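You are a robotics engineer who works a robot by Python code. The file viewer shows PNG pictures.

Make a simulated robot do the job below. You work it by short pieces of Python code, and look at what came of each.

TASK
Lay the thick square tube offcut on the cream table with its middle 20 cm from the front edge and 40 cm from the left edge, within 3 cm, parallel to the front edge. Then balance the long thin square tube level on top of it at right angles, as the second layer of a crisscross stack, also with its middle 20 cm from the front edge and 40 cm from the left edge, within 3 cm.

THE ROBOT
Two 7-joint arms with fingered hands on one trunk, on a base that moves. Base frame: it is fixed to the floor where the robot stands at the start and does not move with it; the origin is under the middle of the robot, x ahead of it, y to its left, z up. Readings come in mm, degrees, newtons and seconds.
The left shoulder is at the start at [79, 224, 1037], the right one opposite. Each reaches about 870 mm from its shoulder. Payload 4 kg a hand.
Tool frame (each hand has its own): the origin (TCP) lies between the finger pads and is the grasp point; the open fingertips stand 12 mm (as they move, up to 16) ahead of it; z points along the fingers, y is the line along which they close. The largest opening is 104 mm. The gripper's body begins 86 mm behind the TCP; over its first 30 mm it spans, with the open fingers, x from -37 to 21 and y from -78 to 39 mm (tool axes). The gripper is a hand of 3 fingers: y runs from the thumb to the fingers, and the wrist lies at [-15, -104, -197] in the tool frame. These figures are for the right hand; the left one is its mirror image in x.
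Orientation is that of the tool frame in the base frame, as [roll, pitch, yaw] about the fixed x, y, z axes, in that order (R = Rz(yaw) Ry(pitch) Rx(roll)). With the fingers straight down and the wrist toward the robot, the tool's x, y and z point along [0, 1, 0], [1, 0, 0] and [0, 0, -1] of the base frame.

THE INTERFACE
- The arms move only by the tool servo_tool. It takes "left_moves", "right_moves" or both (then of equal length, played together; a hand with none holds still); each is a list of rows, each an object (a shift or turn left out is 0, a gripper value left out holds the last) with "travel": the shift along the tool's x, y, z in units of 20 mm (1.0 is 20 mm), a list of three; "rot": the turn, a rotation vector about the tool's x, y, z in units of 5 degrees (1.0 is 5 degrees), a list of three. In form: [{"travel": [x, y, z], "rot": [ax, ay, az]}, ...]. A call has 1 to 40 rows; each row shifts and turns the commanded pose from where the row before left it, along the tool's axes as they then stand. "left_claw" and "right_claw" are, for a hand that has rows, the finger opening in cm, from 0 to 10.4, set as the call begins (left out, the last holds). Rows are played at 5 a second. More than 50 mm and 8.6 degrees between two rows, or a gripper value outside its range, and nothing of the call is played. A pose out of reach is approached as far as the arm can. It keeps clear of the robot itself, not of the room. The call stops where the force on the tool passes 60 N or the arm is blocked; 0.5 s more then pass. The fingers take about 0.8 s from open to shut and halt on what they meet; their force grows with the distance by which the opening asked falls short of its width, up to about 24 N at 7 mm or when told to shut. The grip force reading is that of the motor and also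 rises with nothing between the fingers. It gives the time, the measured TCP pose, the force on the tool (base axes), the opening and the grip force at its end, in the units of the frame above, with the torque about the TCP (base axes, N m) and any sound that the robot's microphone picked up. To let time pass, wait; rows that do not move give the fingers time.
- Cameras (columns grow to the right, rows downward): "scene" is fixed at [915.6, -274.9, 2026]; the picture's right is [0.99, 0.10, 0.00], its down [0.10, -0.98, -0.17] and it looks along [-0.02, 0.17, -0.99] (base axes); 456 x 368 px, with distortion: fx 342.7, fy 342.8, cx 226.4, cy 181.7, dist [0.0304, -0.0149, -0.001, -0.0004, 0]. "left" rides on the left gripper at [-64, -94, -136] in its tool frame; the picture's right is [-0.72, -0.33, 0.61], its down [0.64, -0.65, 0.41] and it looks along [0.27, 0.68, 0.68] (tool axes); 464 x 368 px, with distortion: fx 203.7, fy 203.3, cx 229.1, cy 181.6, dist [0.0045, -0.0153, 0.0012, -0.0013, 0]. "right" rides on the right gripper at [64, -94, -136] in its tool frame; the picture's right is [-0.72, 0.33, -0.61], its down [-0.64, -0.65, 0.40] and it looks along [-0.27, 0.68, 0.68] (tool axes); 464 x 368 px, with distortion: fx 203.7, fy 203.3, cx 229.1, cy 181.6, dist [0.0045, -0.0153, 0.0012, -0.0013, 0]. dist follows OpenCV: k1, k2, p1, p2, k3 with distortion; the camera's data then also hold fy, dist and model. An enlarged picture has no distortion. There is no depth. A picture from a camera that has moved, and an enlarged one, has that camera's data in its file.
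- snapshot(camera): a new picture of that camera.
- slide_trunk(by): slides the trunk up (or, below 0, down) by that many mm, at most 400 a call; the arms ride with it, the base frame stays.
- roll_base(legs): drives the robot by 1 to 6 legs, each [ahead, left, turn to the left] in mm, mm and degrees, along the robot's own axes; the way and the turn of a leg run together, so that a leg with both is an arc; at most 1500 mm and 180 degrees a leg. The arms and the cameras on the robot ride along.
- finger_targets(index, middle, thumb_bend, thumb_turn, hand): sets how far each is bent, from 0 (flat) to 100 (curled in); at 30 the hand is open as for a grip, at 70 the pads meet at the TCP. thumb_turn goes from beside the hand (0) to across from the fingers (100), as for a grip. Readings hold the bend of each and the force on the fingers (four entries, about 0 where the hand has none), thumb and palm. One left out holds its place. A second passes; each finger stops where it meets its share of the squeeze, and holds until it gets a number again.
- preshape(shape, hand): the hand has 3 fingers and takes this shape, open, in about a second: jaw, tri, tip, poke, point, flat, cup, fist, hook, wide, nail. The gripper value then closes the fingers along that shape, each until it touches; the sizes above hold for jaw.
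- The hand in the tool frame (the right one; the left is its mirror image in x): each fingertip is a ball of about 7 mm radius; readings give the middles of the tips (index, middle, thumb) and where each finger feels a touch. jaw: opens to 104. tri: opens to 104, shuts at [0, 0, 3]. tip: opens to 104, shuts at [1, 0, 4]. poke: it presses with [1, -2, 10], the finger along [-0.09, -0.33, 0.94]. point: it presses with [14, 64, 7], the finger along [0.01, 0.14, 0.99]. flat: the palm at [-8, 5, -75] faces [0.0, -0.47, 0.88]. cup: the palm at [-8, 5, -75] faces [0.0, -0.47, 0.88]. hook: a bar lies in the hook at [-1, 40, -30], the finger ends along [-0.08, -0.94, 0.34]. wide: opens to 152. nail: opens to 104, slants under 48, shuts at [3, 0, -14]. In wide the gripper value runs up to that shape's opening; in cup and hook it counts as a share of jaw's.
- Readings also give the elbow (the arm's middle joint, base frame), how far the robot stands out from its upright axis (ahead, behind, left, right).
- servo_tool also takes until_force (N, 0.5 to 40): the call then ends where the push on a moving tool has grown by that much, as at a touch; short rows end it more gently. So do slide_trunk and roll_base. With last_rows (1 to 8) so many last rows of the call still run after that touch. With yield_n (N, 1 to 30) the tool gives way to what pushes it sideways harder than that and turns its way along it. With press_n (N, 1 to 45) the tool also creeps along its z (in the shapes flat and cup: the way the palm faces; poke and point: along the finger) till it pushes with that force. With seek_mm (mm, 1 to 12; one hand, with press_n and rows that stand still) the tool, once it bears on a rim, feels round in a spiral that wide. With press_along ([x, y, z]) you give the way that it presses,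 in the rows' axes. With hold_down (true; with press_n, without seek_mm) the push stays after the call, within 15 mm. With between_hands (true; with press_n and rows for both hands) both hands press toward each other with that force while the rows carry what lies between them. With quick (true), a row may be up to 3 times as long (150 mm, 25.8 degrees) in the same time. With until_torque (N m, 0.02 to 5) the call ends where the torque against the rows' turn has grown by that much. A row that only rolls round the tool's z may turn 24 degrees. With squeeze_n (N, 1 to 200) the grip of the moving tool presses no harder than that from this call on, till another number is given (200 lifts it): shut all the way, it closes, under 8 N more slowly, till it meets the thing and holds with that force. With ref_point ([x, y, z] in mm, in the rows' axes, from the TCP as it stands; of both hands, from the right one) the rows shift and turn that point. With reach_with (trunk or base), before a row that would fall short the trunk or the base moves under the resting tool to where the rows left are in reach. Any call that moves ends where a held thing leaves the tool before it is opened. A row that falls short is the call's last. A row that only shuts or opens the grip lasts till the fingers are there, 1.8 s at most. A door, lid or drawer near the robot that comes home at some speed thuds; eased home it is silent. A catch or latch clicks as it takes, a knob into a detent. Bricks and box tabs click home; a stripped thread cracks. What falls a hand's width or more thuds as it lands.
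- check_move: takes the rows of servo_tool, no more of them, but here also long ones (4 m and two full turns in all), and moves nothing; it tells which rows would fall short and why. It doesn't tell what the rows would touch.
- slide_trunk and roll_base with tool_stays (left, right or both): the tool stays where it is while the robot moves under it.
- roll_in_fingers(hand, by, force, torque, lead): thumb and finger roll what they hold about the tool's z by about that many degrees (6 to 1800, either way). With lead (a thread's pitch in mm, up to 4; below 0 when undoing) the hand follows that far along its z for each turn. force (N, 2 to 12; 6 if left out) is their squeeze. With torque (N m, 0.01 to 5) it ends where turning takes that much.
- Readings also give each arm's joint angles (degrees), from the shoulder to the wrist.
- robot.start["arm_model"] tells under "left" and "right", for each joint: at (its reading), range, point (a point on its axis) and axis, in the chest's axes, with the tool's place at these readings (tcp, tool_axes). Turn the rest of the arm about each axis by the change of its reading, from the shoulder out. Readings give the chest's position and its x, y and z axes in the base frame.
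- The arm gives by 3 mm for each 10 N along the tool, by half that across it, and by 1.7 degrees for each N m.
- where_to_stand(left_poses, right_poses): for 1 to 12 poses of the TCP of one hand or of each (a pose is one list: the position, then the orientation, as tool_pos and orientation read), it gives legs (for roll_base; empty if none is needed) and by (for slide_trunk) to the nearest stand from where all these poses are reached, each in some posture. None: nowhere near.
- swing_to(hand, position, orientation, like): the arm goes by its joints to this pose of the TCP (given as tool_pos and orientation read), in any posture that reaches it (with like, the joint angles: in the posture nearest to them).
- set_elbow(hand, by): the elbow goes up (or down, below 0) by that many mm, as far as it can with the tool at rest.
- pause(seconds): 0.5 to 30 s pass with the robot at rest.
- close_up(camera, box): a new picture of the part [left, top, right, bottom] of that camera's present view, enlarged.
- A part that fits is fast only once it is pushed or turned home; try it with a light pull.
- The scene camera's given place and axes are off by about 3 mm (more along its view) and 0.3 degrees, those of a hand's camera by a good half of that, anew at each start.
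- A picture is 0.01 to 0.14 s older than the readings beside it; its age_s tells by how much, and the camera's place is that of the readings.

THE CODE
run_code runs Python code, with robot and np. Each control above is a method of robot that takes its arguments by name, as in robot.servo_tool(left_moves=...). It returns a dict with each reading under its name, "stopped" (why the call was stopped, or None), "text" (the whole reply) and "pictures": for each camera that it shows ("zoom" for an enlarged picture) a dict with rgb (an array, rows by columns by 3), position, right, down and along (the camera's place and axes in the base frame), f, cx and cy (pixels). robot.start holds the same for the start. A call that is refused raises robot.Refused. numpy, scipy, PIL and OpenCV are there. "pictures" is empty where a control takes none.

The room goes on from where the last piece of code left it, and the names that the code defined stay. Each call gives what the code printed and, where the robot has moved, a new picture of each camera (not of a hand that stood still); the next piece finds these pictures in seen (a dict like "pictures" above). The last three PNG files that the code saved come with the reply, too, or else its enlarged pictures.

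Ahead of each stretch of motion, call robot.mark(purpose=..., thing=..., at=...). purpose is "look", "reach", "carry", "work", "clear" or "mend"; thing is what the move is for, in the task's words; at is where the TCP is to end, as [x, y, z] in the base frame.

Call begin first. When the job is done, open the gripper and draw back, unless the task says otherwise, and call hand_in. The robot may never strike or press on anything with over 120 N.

Request:
begin()

```text
The code runs in /workdir/runs/start0.
t: 0.0
left_tool_pos: [436.4, 309.2, 965.1]
left_orientation: [-180.0, 0.0, 90.0]
left_force: [0.9, -0.2, -1.0]
left_ft_torque: [-0.03, 0.03, 0.0]
left_width: 103.5
left_finger_force: 0.0
left_shape: jaw
left_bend: [30.0, 30.0, 30.0, 97.0]
left_finger forces: [0.1, 0.0, 0.1, 0.0, 0.0, 0.0]
left_fingertips: [[-5.7, 58.2, 2.6], [10.5, 58.8, 3.9], [-0.1, -59.2, 1.5]]
left_joint angles: [26.0, 62.1, 15.7, 135.4, 68.7, -112.3, 41.2]
left_elbow: [202.7, 502.4, 932.2]
right_tool_pos: [492.0, -134.9, 1052.6]
right_orientation: [-180.0, 0.0, 90.0]
right_force: [0.2, -0.2, 0.1]
right_ft_torque: [-0.02, -0.01, -0.01]
right_width: 103.6
right_finger_force: 0.1
right_shape: jaw
right_bend: [30.0, 30.0, 30.0, 97.0]
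right_finger forces: [0.1, 0.0, 0.1, 0.0, 0.1, 0.0]
right_fingertips: [[6.2, 57.8, 3.0], [-10.7, 58.6, 3.5], [-0.2, -58.8, 1.7]]
right_joint angles: [75.0, 55.0, -27.3, 121.8, 71.3, -115.3, 67.0]
right_elbow: [350.7, -407.3, 1063.7]
trunk travel left (down, up): [-450.0, 490.0]
robot x, y, heading: [0.2, -0.5, -0.0]
stands out: [568.0, 334.0, 583.0, 486.0]
chest position: [2.6, -0.9, 1034.8]
chest axes: [[1.0, 0.0, -0.0023], [0.0, 1.0, -0.0007], [0.0023, 0.0007, 1.0]]
at 0 s; pictures: scene, right, left
```

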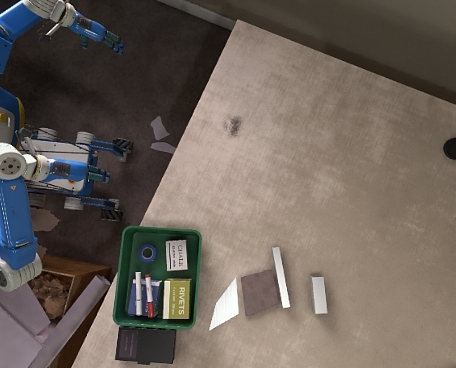

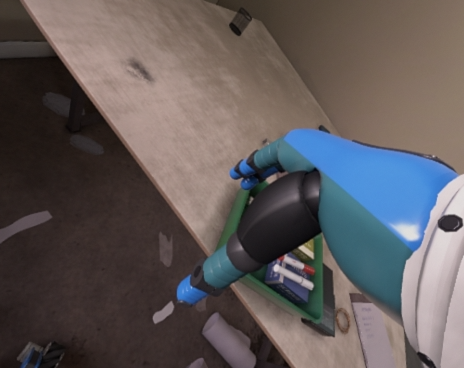

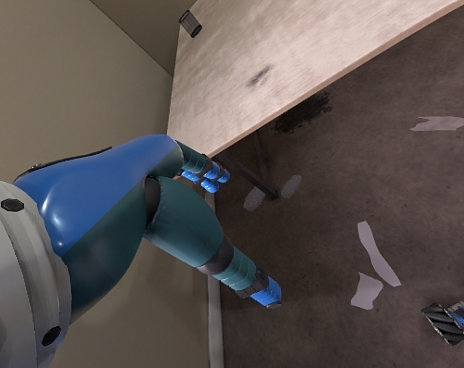

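```python
import cv2, json
from PIL import Image
print(robot.start.keys())
for k,v in robot.start['pictures'].items():
    print(k, {a:(b if a!='rgb' else b.shape) for a,b in v.items()})
print(robot.start['arm_model'])
def save(p,name,s=1):
    im=Image.fromarray(p['rgb'])
    if s!=1: im=im.resize((int(im.width*s),int(im.height*s)),Image.LANCZOS)
    im.save(name)
save(robot.start['pictures']['scene'],'scene.png',3)
z=robot.close_up(camera='scene',box=[200,230,350,350])
print({a:(b if a!='rgb' else b.shape) for a,b in z['pictures']['zoom'].items()})
save(z['pictures']['zoom'],'z1.png',2)
save(robot.start['pictures']['right'],'r.png',3)
```

```text
dict_keys(['stopped', 'text', 't', 'left_tool_pos', 'left_orientation', 'left_force', 'left_ft_torque', 'left_width', 'left_finger_force', 'left_shape', 'left_bend', 'left_finger forces', 'left_fingertips', 'left_joint angles', 'left_elbow', 'right_tool_pos', 'right_orientation', 'right_force', 'right_ft_torque', 'right_width', 'right_finger_force', 'right_shape', 'right_bend', 'right_finger forces', 'right_fingertips', 'right_joint angles', 'right_elbow', 'trunk travel left (down, up)', 'robot x, y, heading', 'stands out', 'chest position', 'chest axes', 'pictures', 'arm_model'])
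scene {'position': array([ 915.6, -274.9, 2026. ]), 'right': array([0.9946, 0.1042, 0.    ]), 'down': array([ 0.1027, -0.9801, -0.1696]), 'along': array([-0.0177,  0.1687, -0.9855]), 'f': 342.7, 'cx': 226.4, 'cy': 181.7, 'fy': 342.8, 'dist': array([ 0.0304, -0.0149, -0.001 , -0.0004,  0.    ]), 'model': 'radial', 'age_s': 0.103, 'rgb': (368, 456, 3)}
right {'position': array([ 397.5,  -72.2, 1187.9]), 'right': array([ 0.3269, -0.7186,  0.6139]), 'down': array([-0.6528, -0.6414, -0.403 ]), 'along': array([ 0.6833, -0.269 , -0.6788]), 'f': 203.7, 'cx': 229.1, 'cy': 181.6, 'fy': 203.3, 'dist': array([ 0.0045, -0.0153,  0.0012, -0.0013,  0.    ]), 'model': 'radial', 'age_s': 0.123, 'rgb': (368, 464, 3)}
left {'position': array([ 342. ,  246.1, 1101. ]), 'right': array([-0.327 , -0.7193, -0.613 ]), 'down': array([-0.6529,  0.6409, -0.4037]), 'along': array([ 0.6832,  0.2682, -0.6792]), 'f': 203.7, 'cx': 229.1, 'cy': 181.6, 'fy': 203.3, 'dist': array([ 0.0045, -0.0153,  0.0012, -0.0013,  0.    ]), 'model': 'radial', 'age_s': 0.111, 'rgb': (368, 464, 3)}
{'left': {'at': [26.0, 62.09, 15.71, 135.45, 68.71, -112.3, 41.18], 'range': [[-66.0, 170.0], [-23.0, 147.0], [-147.0, 147.0], [2.0, 144.0], [-164.0, 164.0], [-115.0, 115.0], [-172.0, 172.0]], 'point': [[67.7, 154.3, 1.1], [76.7, 223.7, 3.2], [106.6, 306.5, -35.0], [199.8, 500.0, -105.5], [256.3, 455.9, -26.5], [327.1, 323.2, 130.8], [360.4, 323.2, 87.0]], 'axis': [[0.0007, -0.9551, -0.2962], [0.8978, -0.1298, 0.4207], [-0.3114, -0.8628, 0.3983], [0.5428, -0.5056, -0.6707], [-0.3253, 0.6097, -0.7228], [-0.5244, -0.7524, -0.3986], [-0.6046, -0.0005, 0.7965]], 'slides': [False, False, False, False, False, False, False], 'tcp': [432.2, 308.2, -66.1], 'tool_axes': [[0.0, 1.0, 0.0007], [1.0, 0.0, 0.0035], [0.0035, 0.0007, -1.0]]}, 'right':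 {'at': [74.98, 54.96, -27.35, 121.82, 71.27, -115.3, 67.02], 'range': [[-66.0, 170.0], [-23.0, 147.0], [-147.0, 147.0], [2.0, 144.0], [-164.0, 164.0], [-115.0, 115.0], [-172.0, 172.0]], 'point': [[67.7, -155.7, 0.9], [87.6, -221.2, 15.6], [160.9, -283.2, 14.3], [347.0, -410.4, 30.6], [376.7, -332.5, 97.2], [381.6, -151.5, 217.8], [414.9, -151.5, 174.0]], 'axis': [[-0.0007, -0.9555, 0.2949], [-0.2571, -0.2848, -0.9235], [0.7635, -0.6456, -0.0134], [-0.4081, -0.4985, 0.7648], [0.0228, 0.8319, 0.5544], [0.7333, -0.3908, 0.5563], [0.6046, 0.0006, -0.7965]], 'slides': [False, False, False, False, False, False, False], 'tcp': [486.8, -136.3, 21.0], 'tool_axes': [[0.0, 1.0, 0.0007], [1.0, 0.0, 0.0035], [0.0035, 0.0007, -1.0]]}}
{'position': array([ 915.6, -274.9, 2026. ]), 'right': array([0.9946, 0.1042, 0.    ]), 'down': array([ 0.1027, -0.9801, -0.1696]), 'along': array([-0.0177,  0.1687, -0.9855]), 'f': 1044.9, 'cx': 80.3, 'cy': -142.5, 'age_s': 0.103, 'rgb': (373, 456, 3)}
at 0 s; pictures: scene.png, z1.png, r.png
```

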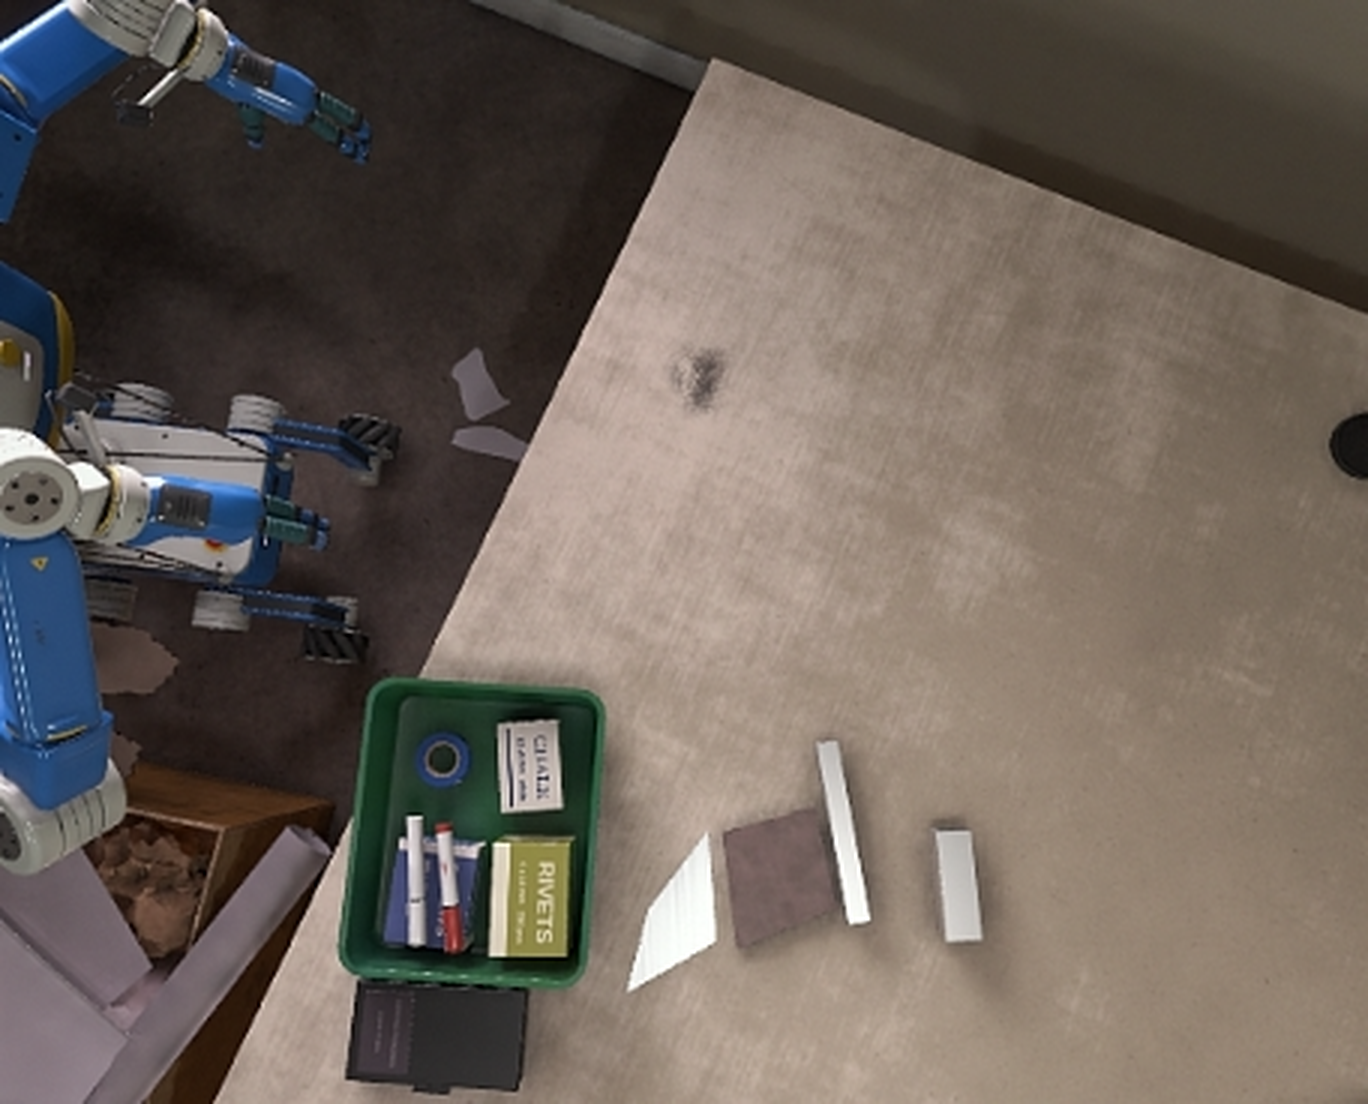

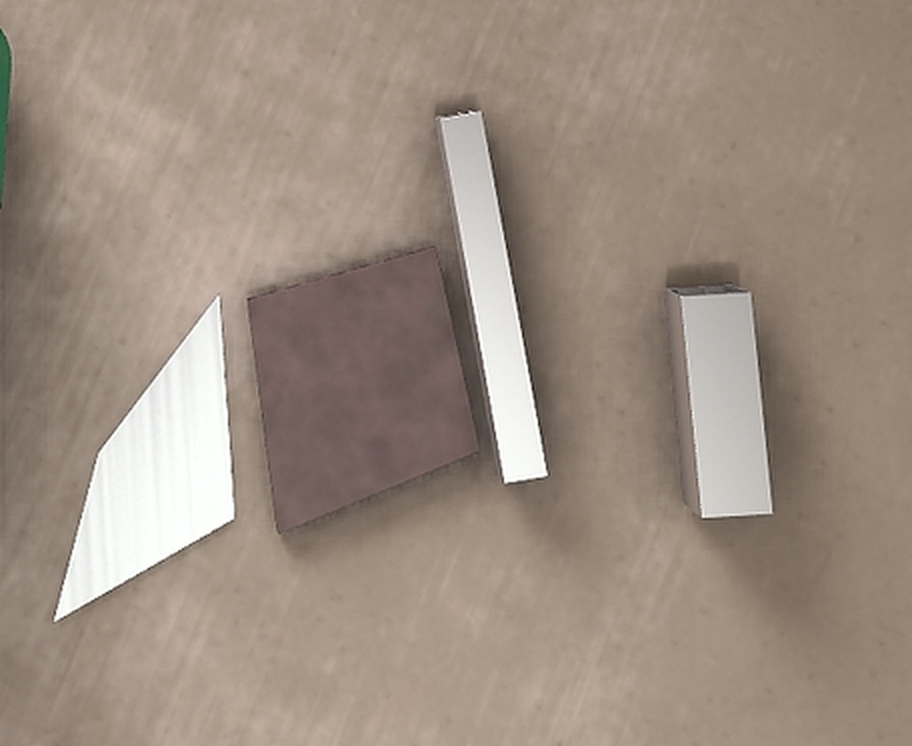

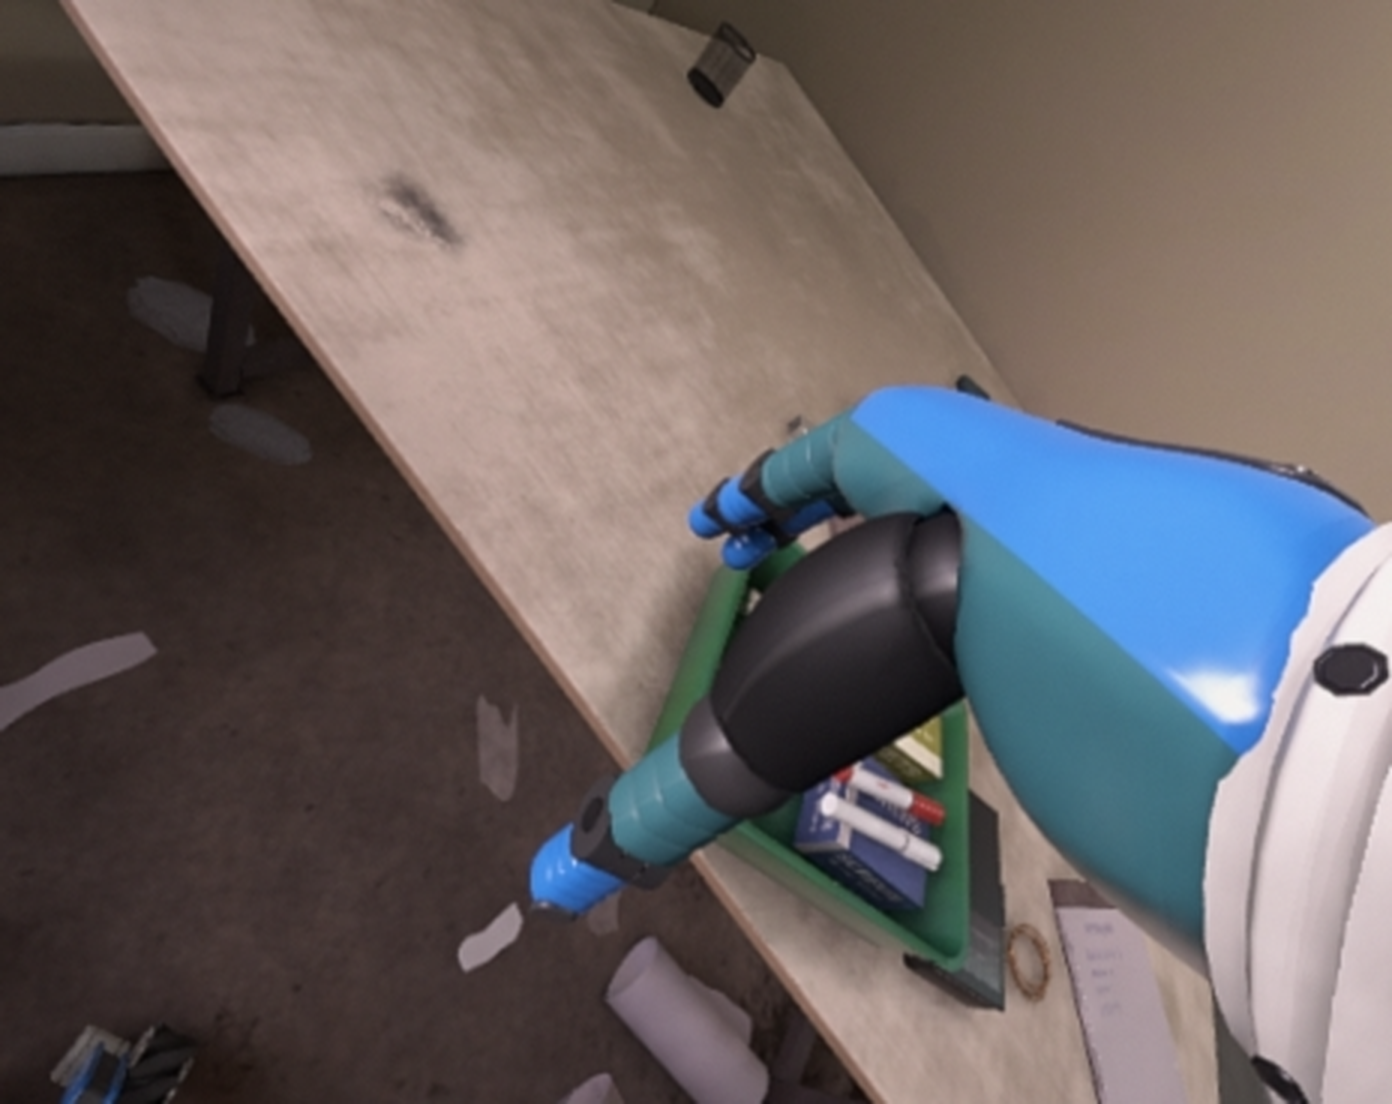

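```python
def ray(p,u,v):
    fx=p['f']; fy=p.get('fy',fx)
    if 'dist' in p and p['dist'] is not None:
        K=np.array([[fx,0,p['cx']],[0,fy,p['cy']],[0,0,1.]])
        x,y=cv2.undistortPoints(np.array([[[u,v]]],float),K,np.array(p['dist'],float))[0,0]
    else:
        x,y=(u-p['cx'])/fx,(v-p['cy'])/fy
    d=x*np.array(p['right'])+y*np.array(p['down'])+np.array(p['along'])
    return np.array(p['position'],float),d/np.linalg.norm(d)
def hit(p,u,v,z):
    o,d=ray(p,u,v); return o+d*(z-o[2])/d[2]
def proj(p,X):
    X=np.array(X,float)-p['position']
    c=np.array([X@p['right'],X@p['down'],X@p['along']])
    fx=p['f']; fy=p.get('fy',fx)
    if 'dist' in p:
        K=np.array([[fx,0,p['cx']],[0,fy,p['cy']],[0,0,1.]])
        return cv2.projectPoints(c[None],np.zeros(3),np.zeros(3),K,np.array(p['dist'],float))[0][0,0]
    return np.array([fx*c[0]/c[2]+p['cx'],fy*c[1]/c[2]+p['cy']])
def tri(rays):
    A=np.zeros((3,3));b=np.zeros(3)
    for o,d in rays:
        M=np.eye(3)-np.outer(d,d);A+=M;b+=M@o
    X=np.linalg.solve(A,b)
    return X,[round(float(np.linalg.norm(np.cross(X-o,d))),1) for o,d in rays]
P0=robot.start['pictures']
print(tri([ray(P0['scene'],234,126),ray(P0['right'],139,70),ray(P0['left'],260,75)]))
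print(tri([ray(P0['scene'],237.5,19.5),ray(P0['left'],168,157)]))
save(P0['left'],'l.png',3)
zs=robot.close_up(camera='scene',box=[200,0,280,64])['pictures']['zoom']; save(zs,'z1.png',2)
zl=robot.close_up(camera='left',box=[140,0,340,180])['pictures']['zoom']; save(zl,'z2.png',2)
```

```text
(array([897.39522646, 149.62363812, 783.60388759]), [4.0, 1.9, 4.9])
(array([874.20526362, 520.70765003, 838.97971672]), [27.2, 27.2])
at 0 s; pictures: l.png, z1.png, z2.png
```

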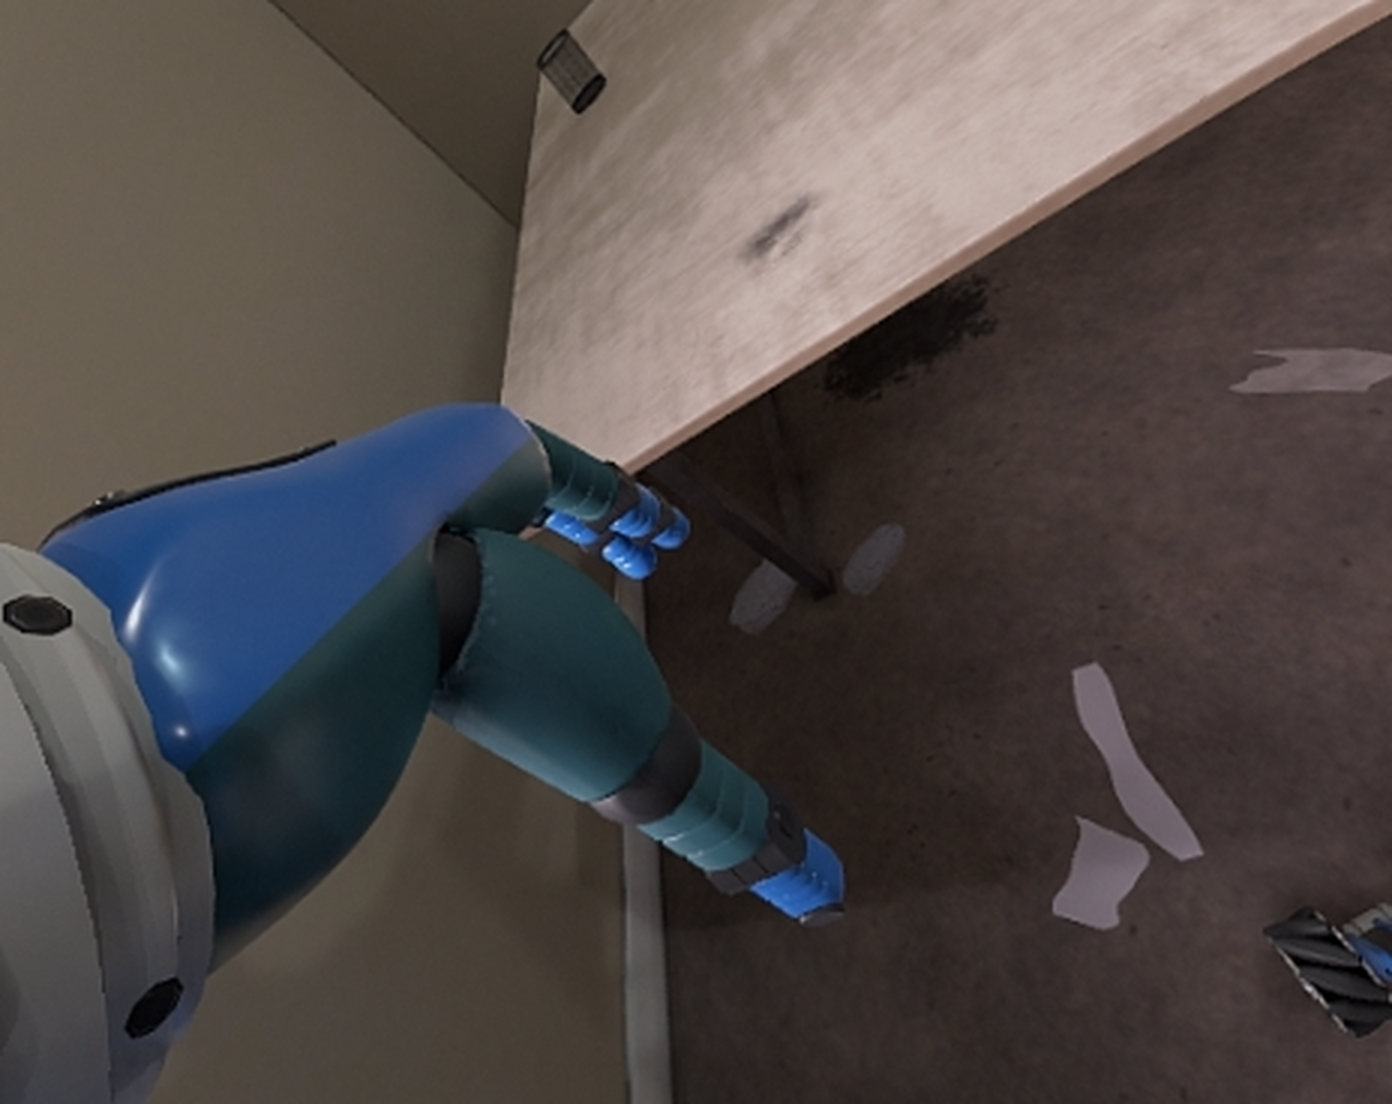

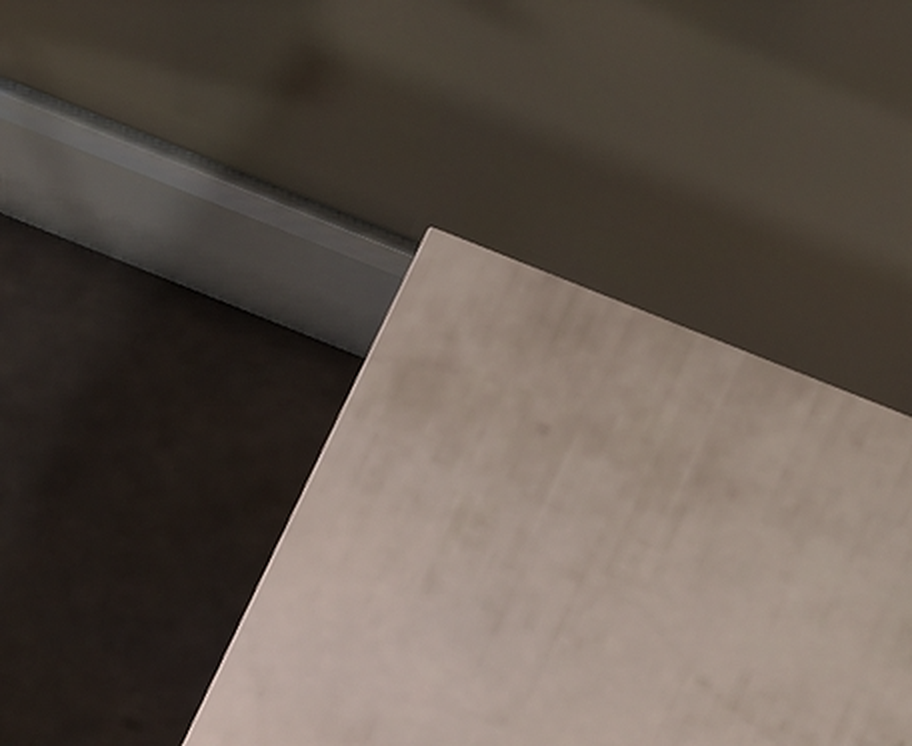

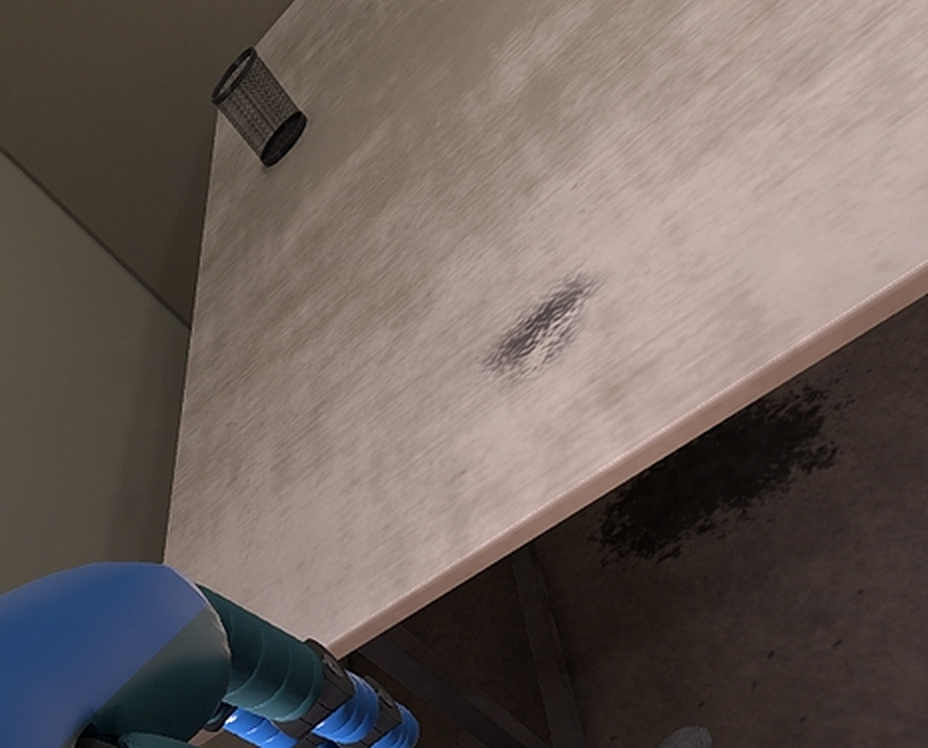

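```python
def projN(p,X):
    X=np.array(X,float)-p['position']
    c=np.stack([X@p['right'],X@p['down'],X@p['along']],-1)
    x=c[...,0]/c[...,2];y=c[...,1]/c[...,2]
    fx=p['f']; fy=p.get('fy',fx)
    if 'dist' in p:
        k1,k2,p1,p2,k3=p['dist'];r2=x*x+y*y
        k=1+k1*r2+k2*r2*r2+k3*r2**3
        x,y=x*k+2*p1*x*y+p2*(r2+2*x*x), y*k+p1*(r2+2*y*y)+2*p2*x*y
    return fx*x+p['cx'],fy*y+p['cy']
def ortho(p,z,x0,x1,y0,y1,s=1.):
    xs=np.arange(x0,x1,s);ys=np.arange(y1,y0,-s)
    X,Y=np.meshgrid(xs,ys)
    u,v=projN(p,np.stack([X,Y,np.full_like(X,z)],-1))
    return cv2.remap(p['rgb'],u.astype('f4'),v.astype('f4'),cv2.INTER_CUBIC)
zs2=robot.close_up(camera='scene',box=[180,70,300,170])['pictures']['zoom']
zr=robot.close_up(camera='right',box=[70,0,250,150])['pictures']['zoom']
def hp(a):
    g=cv2.cvtColor(a,cv2.COLOR_RGB2GRAY).astype('f4');g=cv2.GaussianBlur(g,(0,0),2)-cv2.GaussianBlur(g,(0,0),20);return (g-g.mean())/g.std()
for z in range(770,800,3):
    A,B,C=[hp(ortho(p,z,840,1000,60,240)) for p in (zs2,zl,zr)]
    print(z,[round(float((a*b).mean()),3) for a,b in((A,B),(A,C),(B,C))])
Image.fromarray(np.hstack([ortho(p,784,600,1100,-100,600) for p in (P0['scene'],P0['left'],P0['right'])])).save('o.png')
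```

```text
770 [0.122, 0.19, 0.777]
773 [0.428, 0.415, 0.847]
776 [0.703, 0.622, 0.866]
779 [0.914, 0.806, 0.807]
782 [0.752, 0.923, 0.71]
785 [0.478, 0.855, 0.615]
788 [0.157, 0.673, 0.506]
791 [-0.065, 0.471, 0.382]
794 [-0.154, 0.266, 0.265]
797 [-0.131, 0.079, 0.16]
at 0 s; pictures: o.png
```

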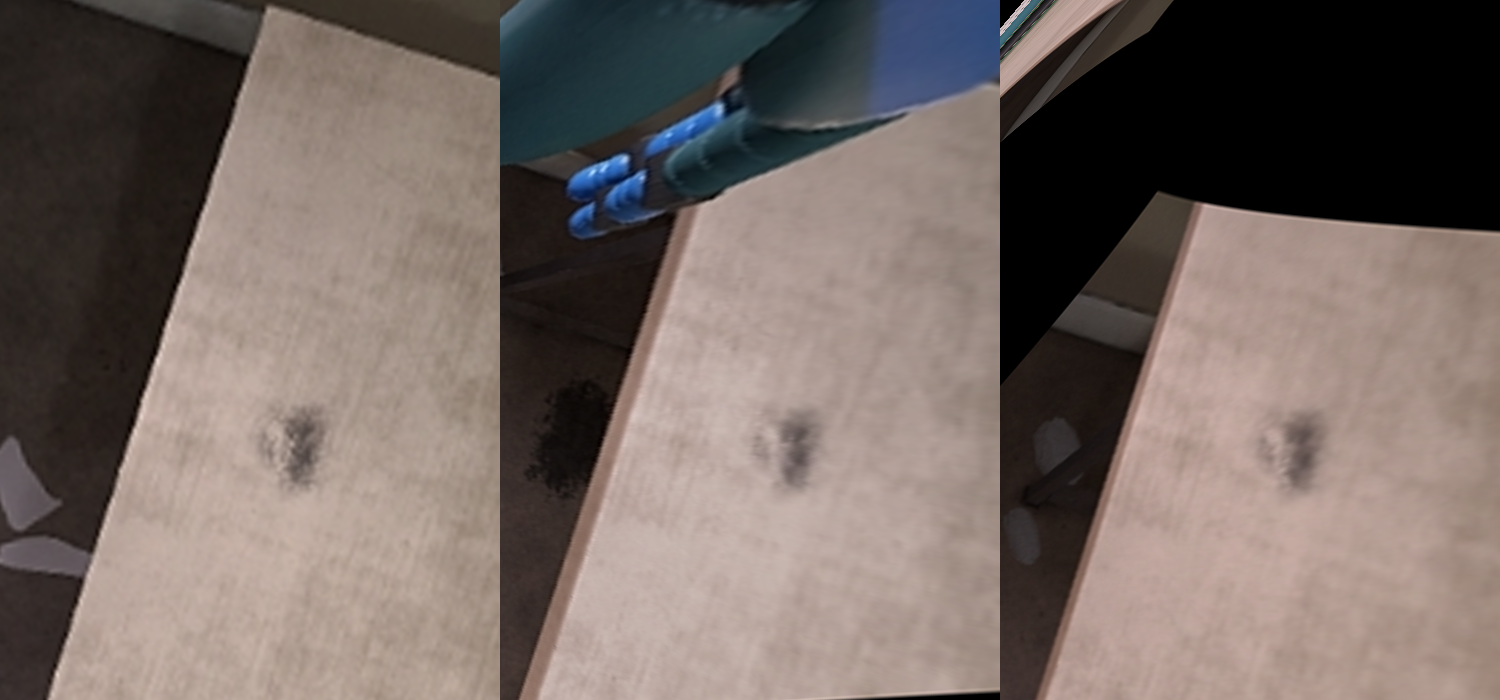

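```python
ZT=780.
sc=P0['scene']
g=cv2.cvtColor(sc['rgb'],cv2.COLOR_RGB2GRAY).astype(float)
def sub(prof):
    d=np.abs(np.diff(prof));i=np.argmax(d);w=d[max(i-1,0):i+2];return (np.arange(max(i-1,0),max(i-1,0)+len(w))*w).sum()/w.sum()+.5
fr=[];lf=[]
for v in list(range(45,135,4))+list(range(160,215,4)):
    u0=int(237.5-(v-19.5)*0.473); fr.append(hit(sc,u0-6+sub(g[v,u0-6:u0+7]),v,ZT))
for u in range(250,450,5):
    v0=int(19.5+(u-237.5)*.388); lf.append(hit(sc,u,v0-6+sub(g[v0-6:v0+7,u]),ZT))
def line(P):
    P=np.array(P)[:,:2];m=P.mean(0);d=np.linalg.svd(P-m)[2][0];r=(P-m)@np.array([-d[1],d[0]]);return m,d,r.std()
mf,df,r1=line(fr);ml,dl,r2=line(lf)
print(mf,df,r1,np.degrees(np.arctan2(df[1],df[0])),ml,dl,r2,np.degrees(np.arctan2(dl[1],dl[0])))
t=np.linalg.solve(np.array([df,-dl]).T,ml-mf);corner=mf+t[0]*df;print(corner)
zt=robot.close_up(camera='scene',box=[295,265,345,320])['pictures']['zoom']; save(zt,'z1.png',2)
zn=robot.close_up(camera='scene',box=[245,240,315,315])['pictures']['zoom']; save(zn,'z2.png',2)
print(zt['rgb'].shape,zn['rgb'].shape)
```

```text
[722.20402811 142.02566415] [-0.30216633 -0.95325522] 0.47237908475060897 -107.58776429746557 [1310.12841066  457.41938149] [ 0.95251958 -0.30447735] 0.3954257645184217 -17.726722589989294
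[867.07155655 599.04458108]
(373, 456, 3) (373, 456, 3)
at 0 s; pictures: z1.png, z2.png
```

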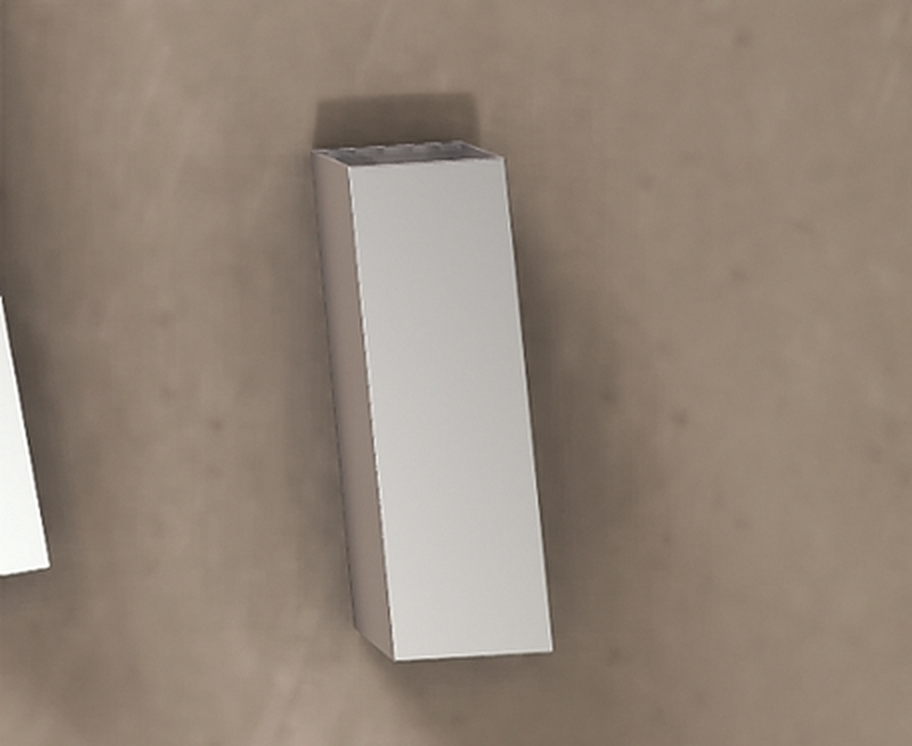

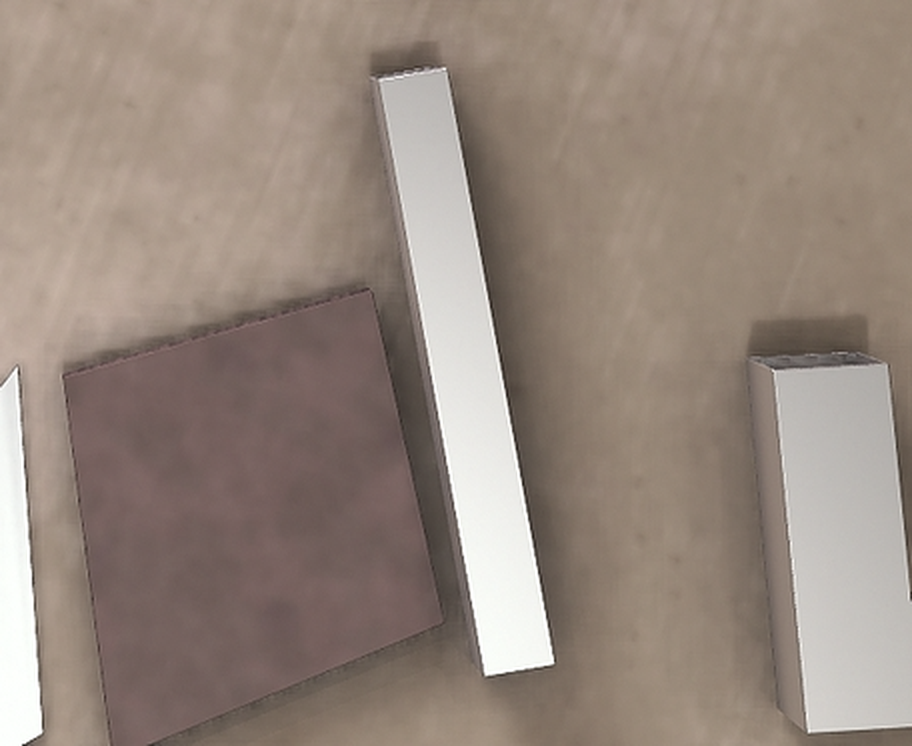

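```python
np.set_printoptions(precision=1,suppress=True)
def H(p,pts,z): return np.array([hit(p,(u+.5)/2-.5,(v+.5)/2-.5,z) for u,v in pts])
def rect(Q):
    c=Q.mean(0);d=(Q[0]+Q[1]-Q[2]-Q[3])/2
    print('c',c,'L',round(np.linalg.norm(d),1),'W',round(np.linalg.norm(Q[0]-Q[1]),1),round(np.linalg.norm(Q[2]-Q[3]),1),'ang',round(np.degrees(np.arctan2(d[1],d[0])),2));print(Q)
rect(H(zt,[(349,166),(504,157),(553,651),(394,660)],ZT+40))
print('bottom',H(zt,[(313,151),(463,141),(356,628)],ZT))
rect(H(zn,[(379,79),(447,69),(555,664),(485,676)],ZT+20))
print('bottom',H(zn,[(370,76),(473,660)],ZT))
print('plate',H(zn,[(64,376),(371,289),(443,622)],ZT+5))
ex=np.array([np.cos(np.radians(-17.65)),np.sin(np.radians(-17.65))]);ey=np.array([-ex[1],ex[0]])
target=corner+200*ex-400*ey;print('target',target)
def T(P): P=np.array(P)[...,:2]-corner; return np.stack([P@ex,-(P@ey)],-1)
print('box rim',[hit(sc,u/3,v/3,ZT+80) for u,v in[(372,678),(606,690),(585,990),(337,975)]])
print('robot in table coords',T([0,0]))
im=ortho(sc,ZT,100,1600,-900,700,1.5).copy()
for X in (target,corner): cv2.circle(im,(int((X[0]-100)/1.5),int((700-X[1])/1.5)),6,(255,0,0),2)
Image.fromarray(im).save('o.png')
zp=robot.close_up(camera='scene',box=[255,260,305,315])['pictures']['zoom']; save(zp,'z2.png',2)
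zb=robot.close_up(camera='scene',box=[0,110,220,368])['pictures']['zoom']; save(zb,'z1.png',2)
```

```text
c [1246.  -420.6  820. ] L 118.0 W 39.0 39.3 ang 99.03
[[1217.5 -365.4  820. ]
 [1256.  -359.2  820. ]
 [1274.7 -475.7  820. ]
 [1235.9 -481.9  820. ]]
bottom [[1218.  -365.6  780. ]
 [1256.5 -359.1  780. ]
 [1236.4 -482.1  780. ]]
c [1116.1 -377.6  800. ] L 202.8 W 24.3 24.4 ang 104.98
[[1078.1 -282.6  800. ]
 [1101.7 -276.7  800. ]
 [1154.1 -472.3  800. ]
 [1130.6 -478.7  800. ]]
bottom [[1077.5 -282.   780. ]
 [1129.5 -477.2  780. ]]
plate [[ 978.5 -396.3  785. ]
 [1083.3 -355.5  785. ]
 [1117.3 -464.9  785. ]]
target [936.4 157.2]
box rim [array([ 567.5, -261.8,  860. ]), array([ 830.1, -248.1,  860. ]), array([ 845. , -564.7,  860. ]), array([ 580.2, -576.3,  860. ])]
robot in table coords [-644.6  833.7]
at 0 s; pictures: o.png, z2.png, z1.png
```

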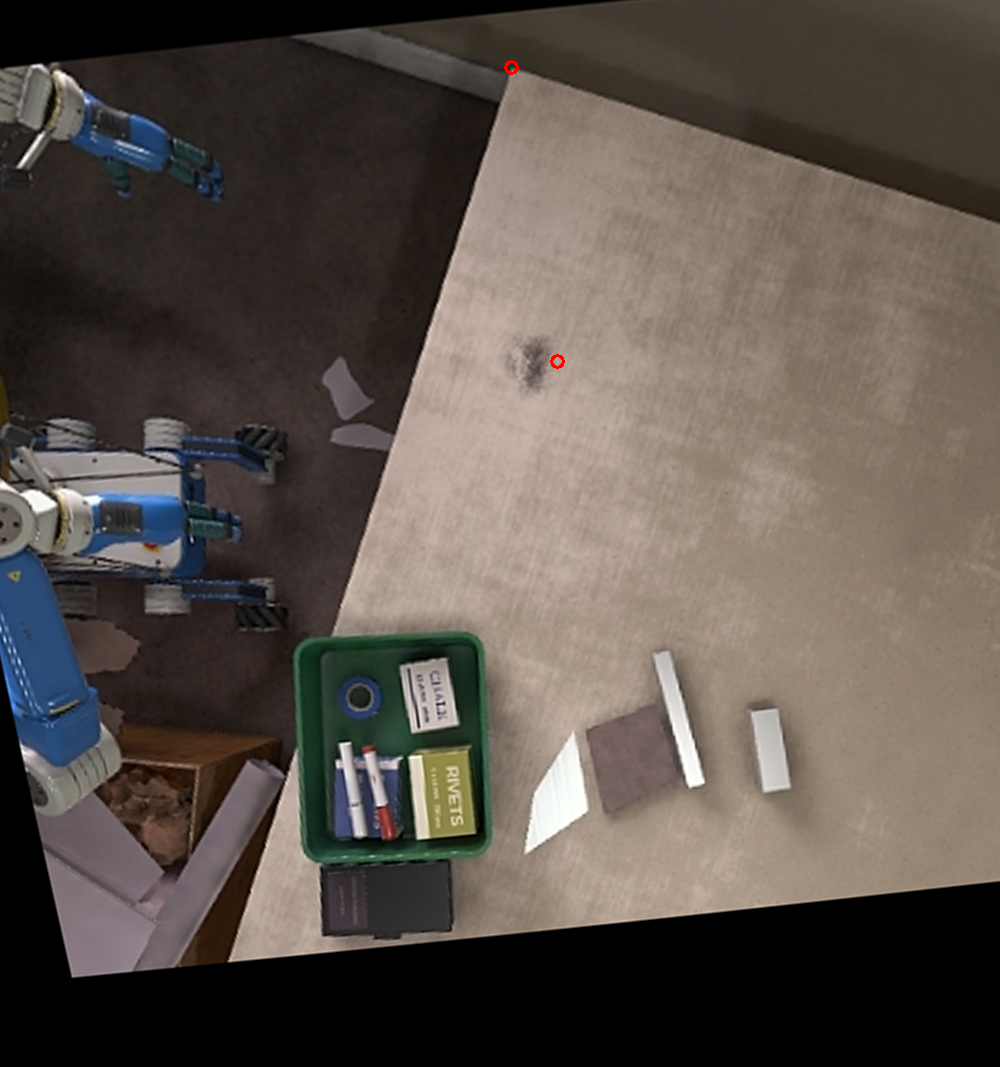

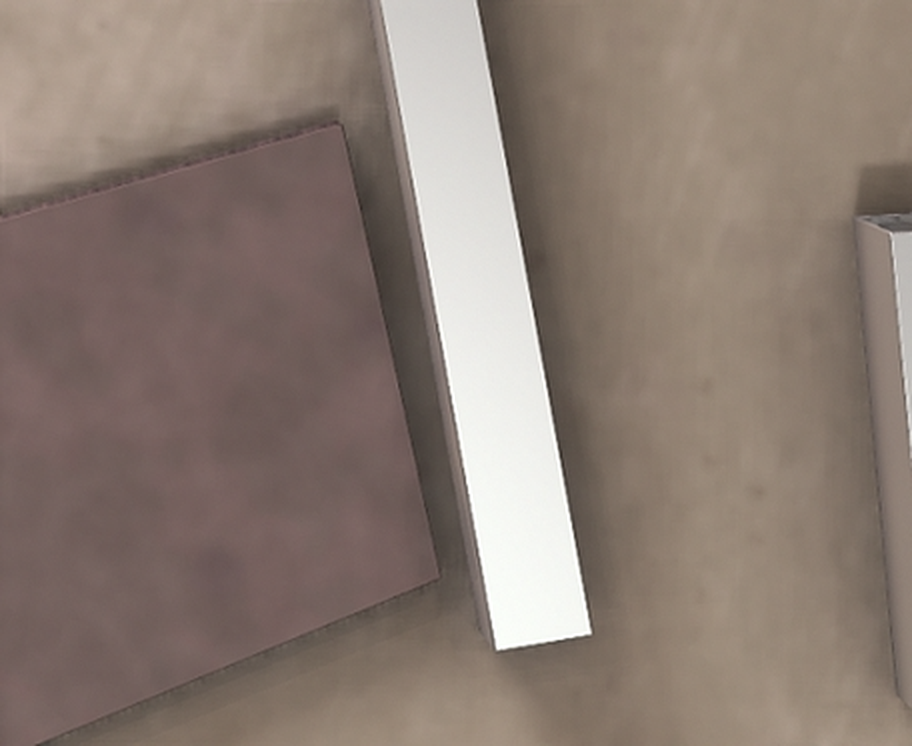

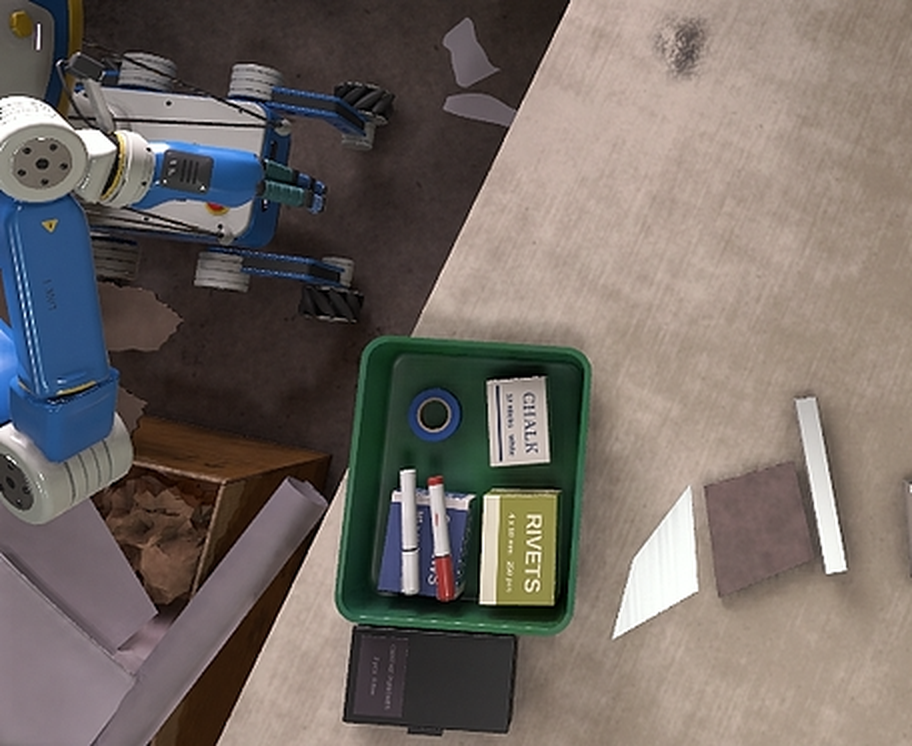

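```python
from scipy.spatial.transform import Rotation as Rot
def Rm(o): return Rot.from_euler('xyz',o,degrees=True).as_matrix()
def Eu(R): return Rot.from_matrix(R).as_euler('xyz',degrees=True)
pA=[1246,-420.6,802,-180,0,99]; pAu=[1246,-420.6,880,-180,0,99]
pB=[1116,-377.6,797,-180,0,105]
pTA=[936.4,157.2,802,-180,0,72.35]; pTB=[936.4,157.2,836,-180,0,162.35]
for name,kw in dict(all=dict(right_poses=[pA,pAu,pB,pTA,pTB]),A=dict(right_poses=[pA,pAu]),B=dict(right_poses=[pB]),T=dict(right_poses=[pTA,pTB]),Lall=dict(left_poses=[pA,pAu,pB,pTA,pTB]),LA=dict(left_poses=[pA])).items():
    try:
        r=robot.where_to_stand(**kw); print(name,{k:v for k,v in r.items() if k not in('pictures',)})
    except robot.Refused as e: print(name,e)
print('wheels',[hit(sc,u/3,v/3,60) for u,v in[(400,430),(366,650),(285,470),(270,580)]])
print('crate',[hit(sc,u/3,v/3,z) for u,v,z in[(332,803,0),(220,828,350),(125,762,0),(292,828,400)]])
zb=robot.close_up(camera='scene',box=[0,60,150,260])['pictures']['zoom']; save(zb,'z1.png',2)
zb=robot.close_up(camera='right',box=[0,200,300,368])['pictures']['zoom']; save(zb,'z2.png',2)
```

```text
all {'stopped': None, 'text': 'legs: [[450.0, -75.0, 0.0], [0.0, 0.0, 30.0]]\nby: 0.0', 'legs': [[450.0, -75.0, 0.0], [0.0, 0.0, 30.0]], 'by': 0.0}
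A {'stopped': None, 'text': 'legs: [[450.0, -150.0, 0.0], [0.0, 0.0, 30.0]]\nby: 100.0', 'legs': [[450.0, -150.0, 0.0], [0.0, 0.0, 30.0]], 'by': 100.0}
B {'stopped': None, 'text': 'legs: [[450.0, -75.0, 0.0]]\nby: 0.0', 'legs': [[450.0, -75.0, 0.0]], 'by': 0.0}
T {'stopped': None, 'text': 'legs: [[375.0, 75.0, 0.0]]\nby: 0.0', 'legs': [[375.0, 75.0, 0.0]], 'by': 0.0}
Lall {'stopped': None, 'text': 'legs: [[450.0, -150.0, 0.0], [0.0, 0.0, -90.0]]\nby: 100.0', 'legs': [[450.0, -150.0, 0.0], [0.0, 0.0, -90.0]], 'by': 100.0}
LA {'stopped': None, 'text': 'legs: [[450.0, -150.0, 0.0], [0.0, 0.0, -90.0]]\nby: 100.0', 'legs': [[450.0, -150.0, 0.0], [0.0, 0.0, -90.0]], 'by': 100.0}
wheels [array([308.6, 233.1,  60. ]), array([ 309.2, -201.8,   60. ]), array([ 98.1, 129.2,  60. ]), array([106.1, -88.1,  60. ])]
crate [array([ 272.4, -494. ,    0. ]), array([ 216.1, -511.3,  350. ]), array([-131.6, -458. ,    0. ]), array([ 345.2, -493.3,  400. ])]
at 0 s; pictures: scene, z1.png, z2.png
```

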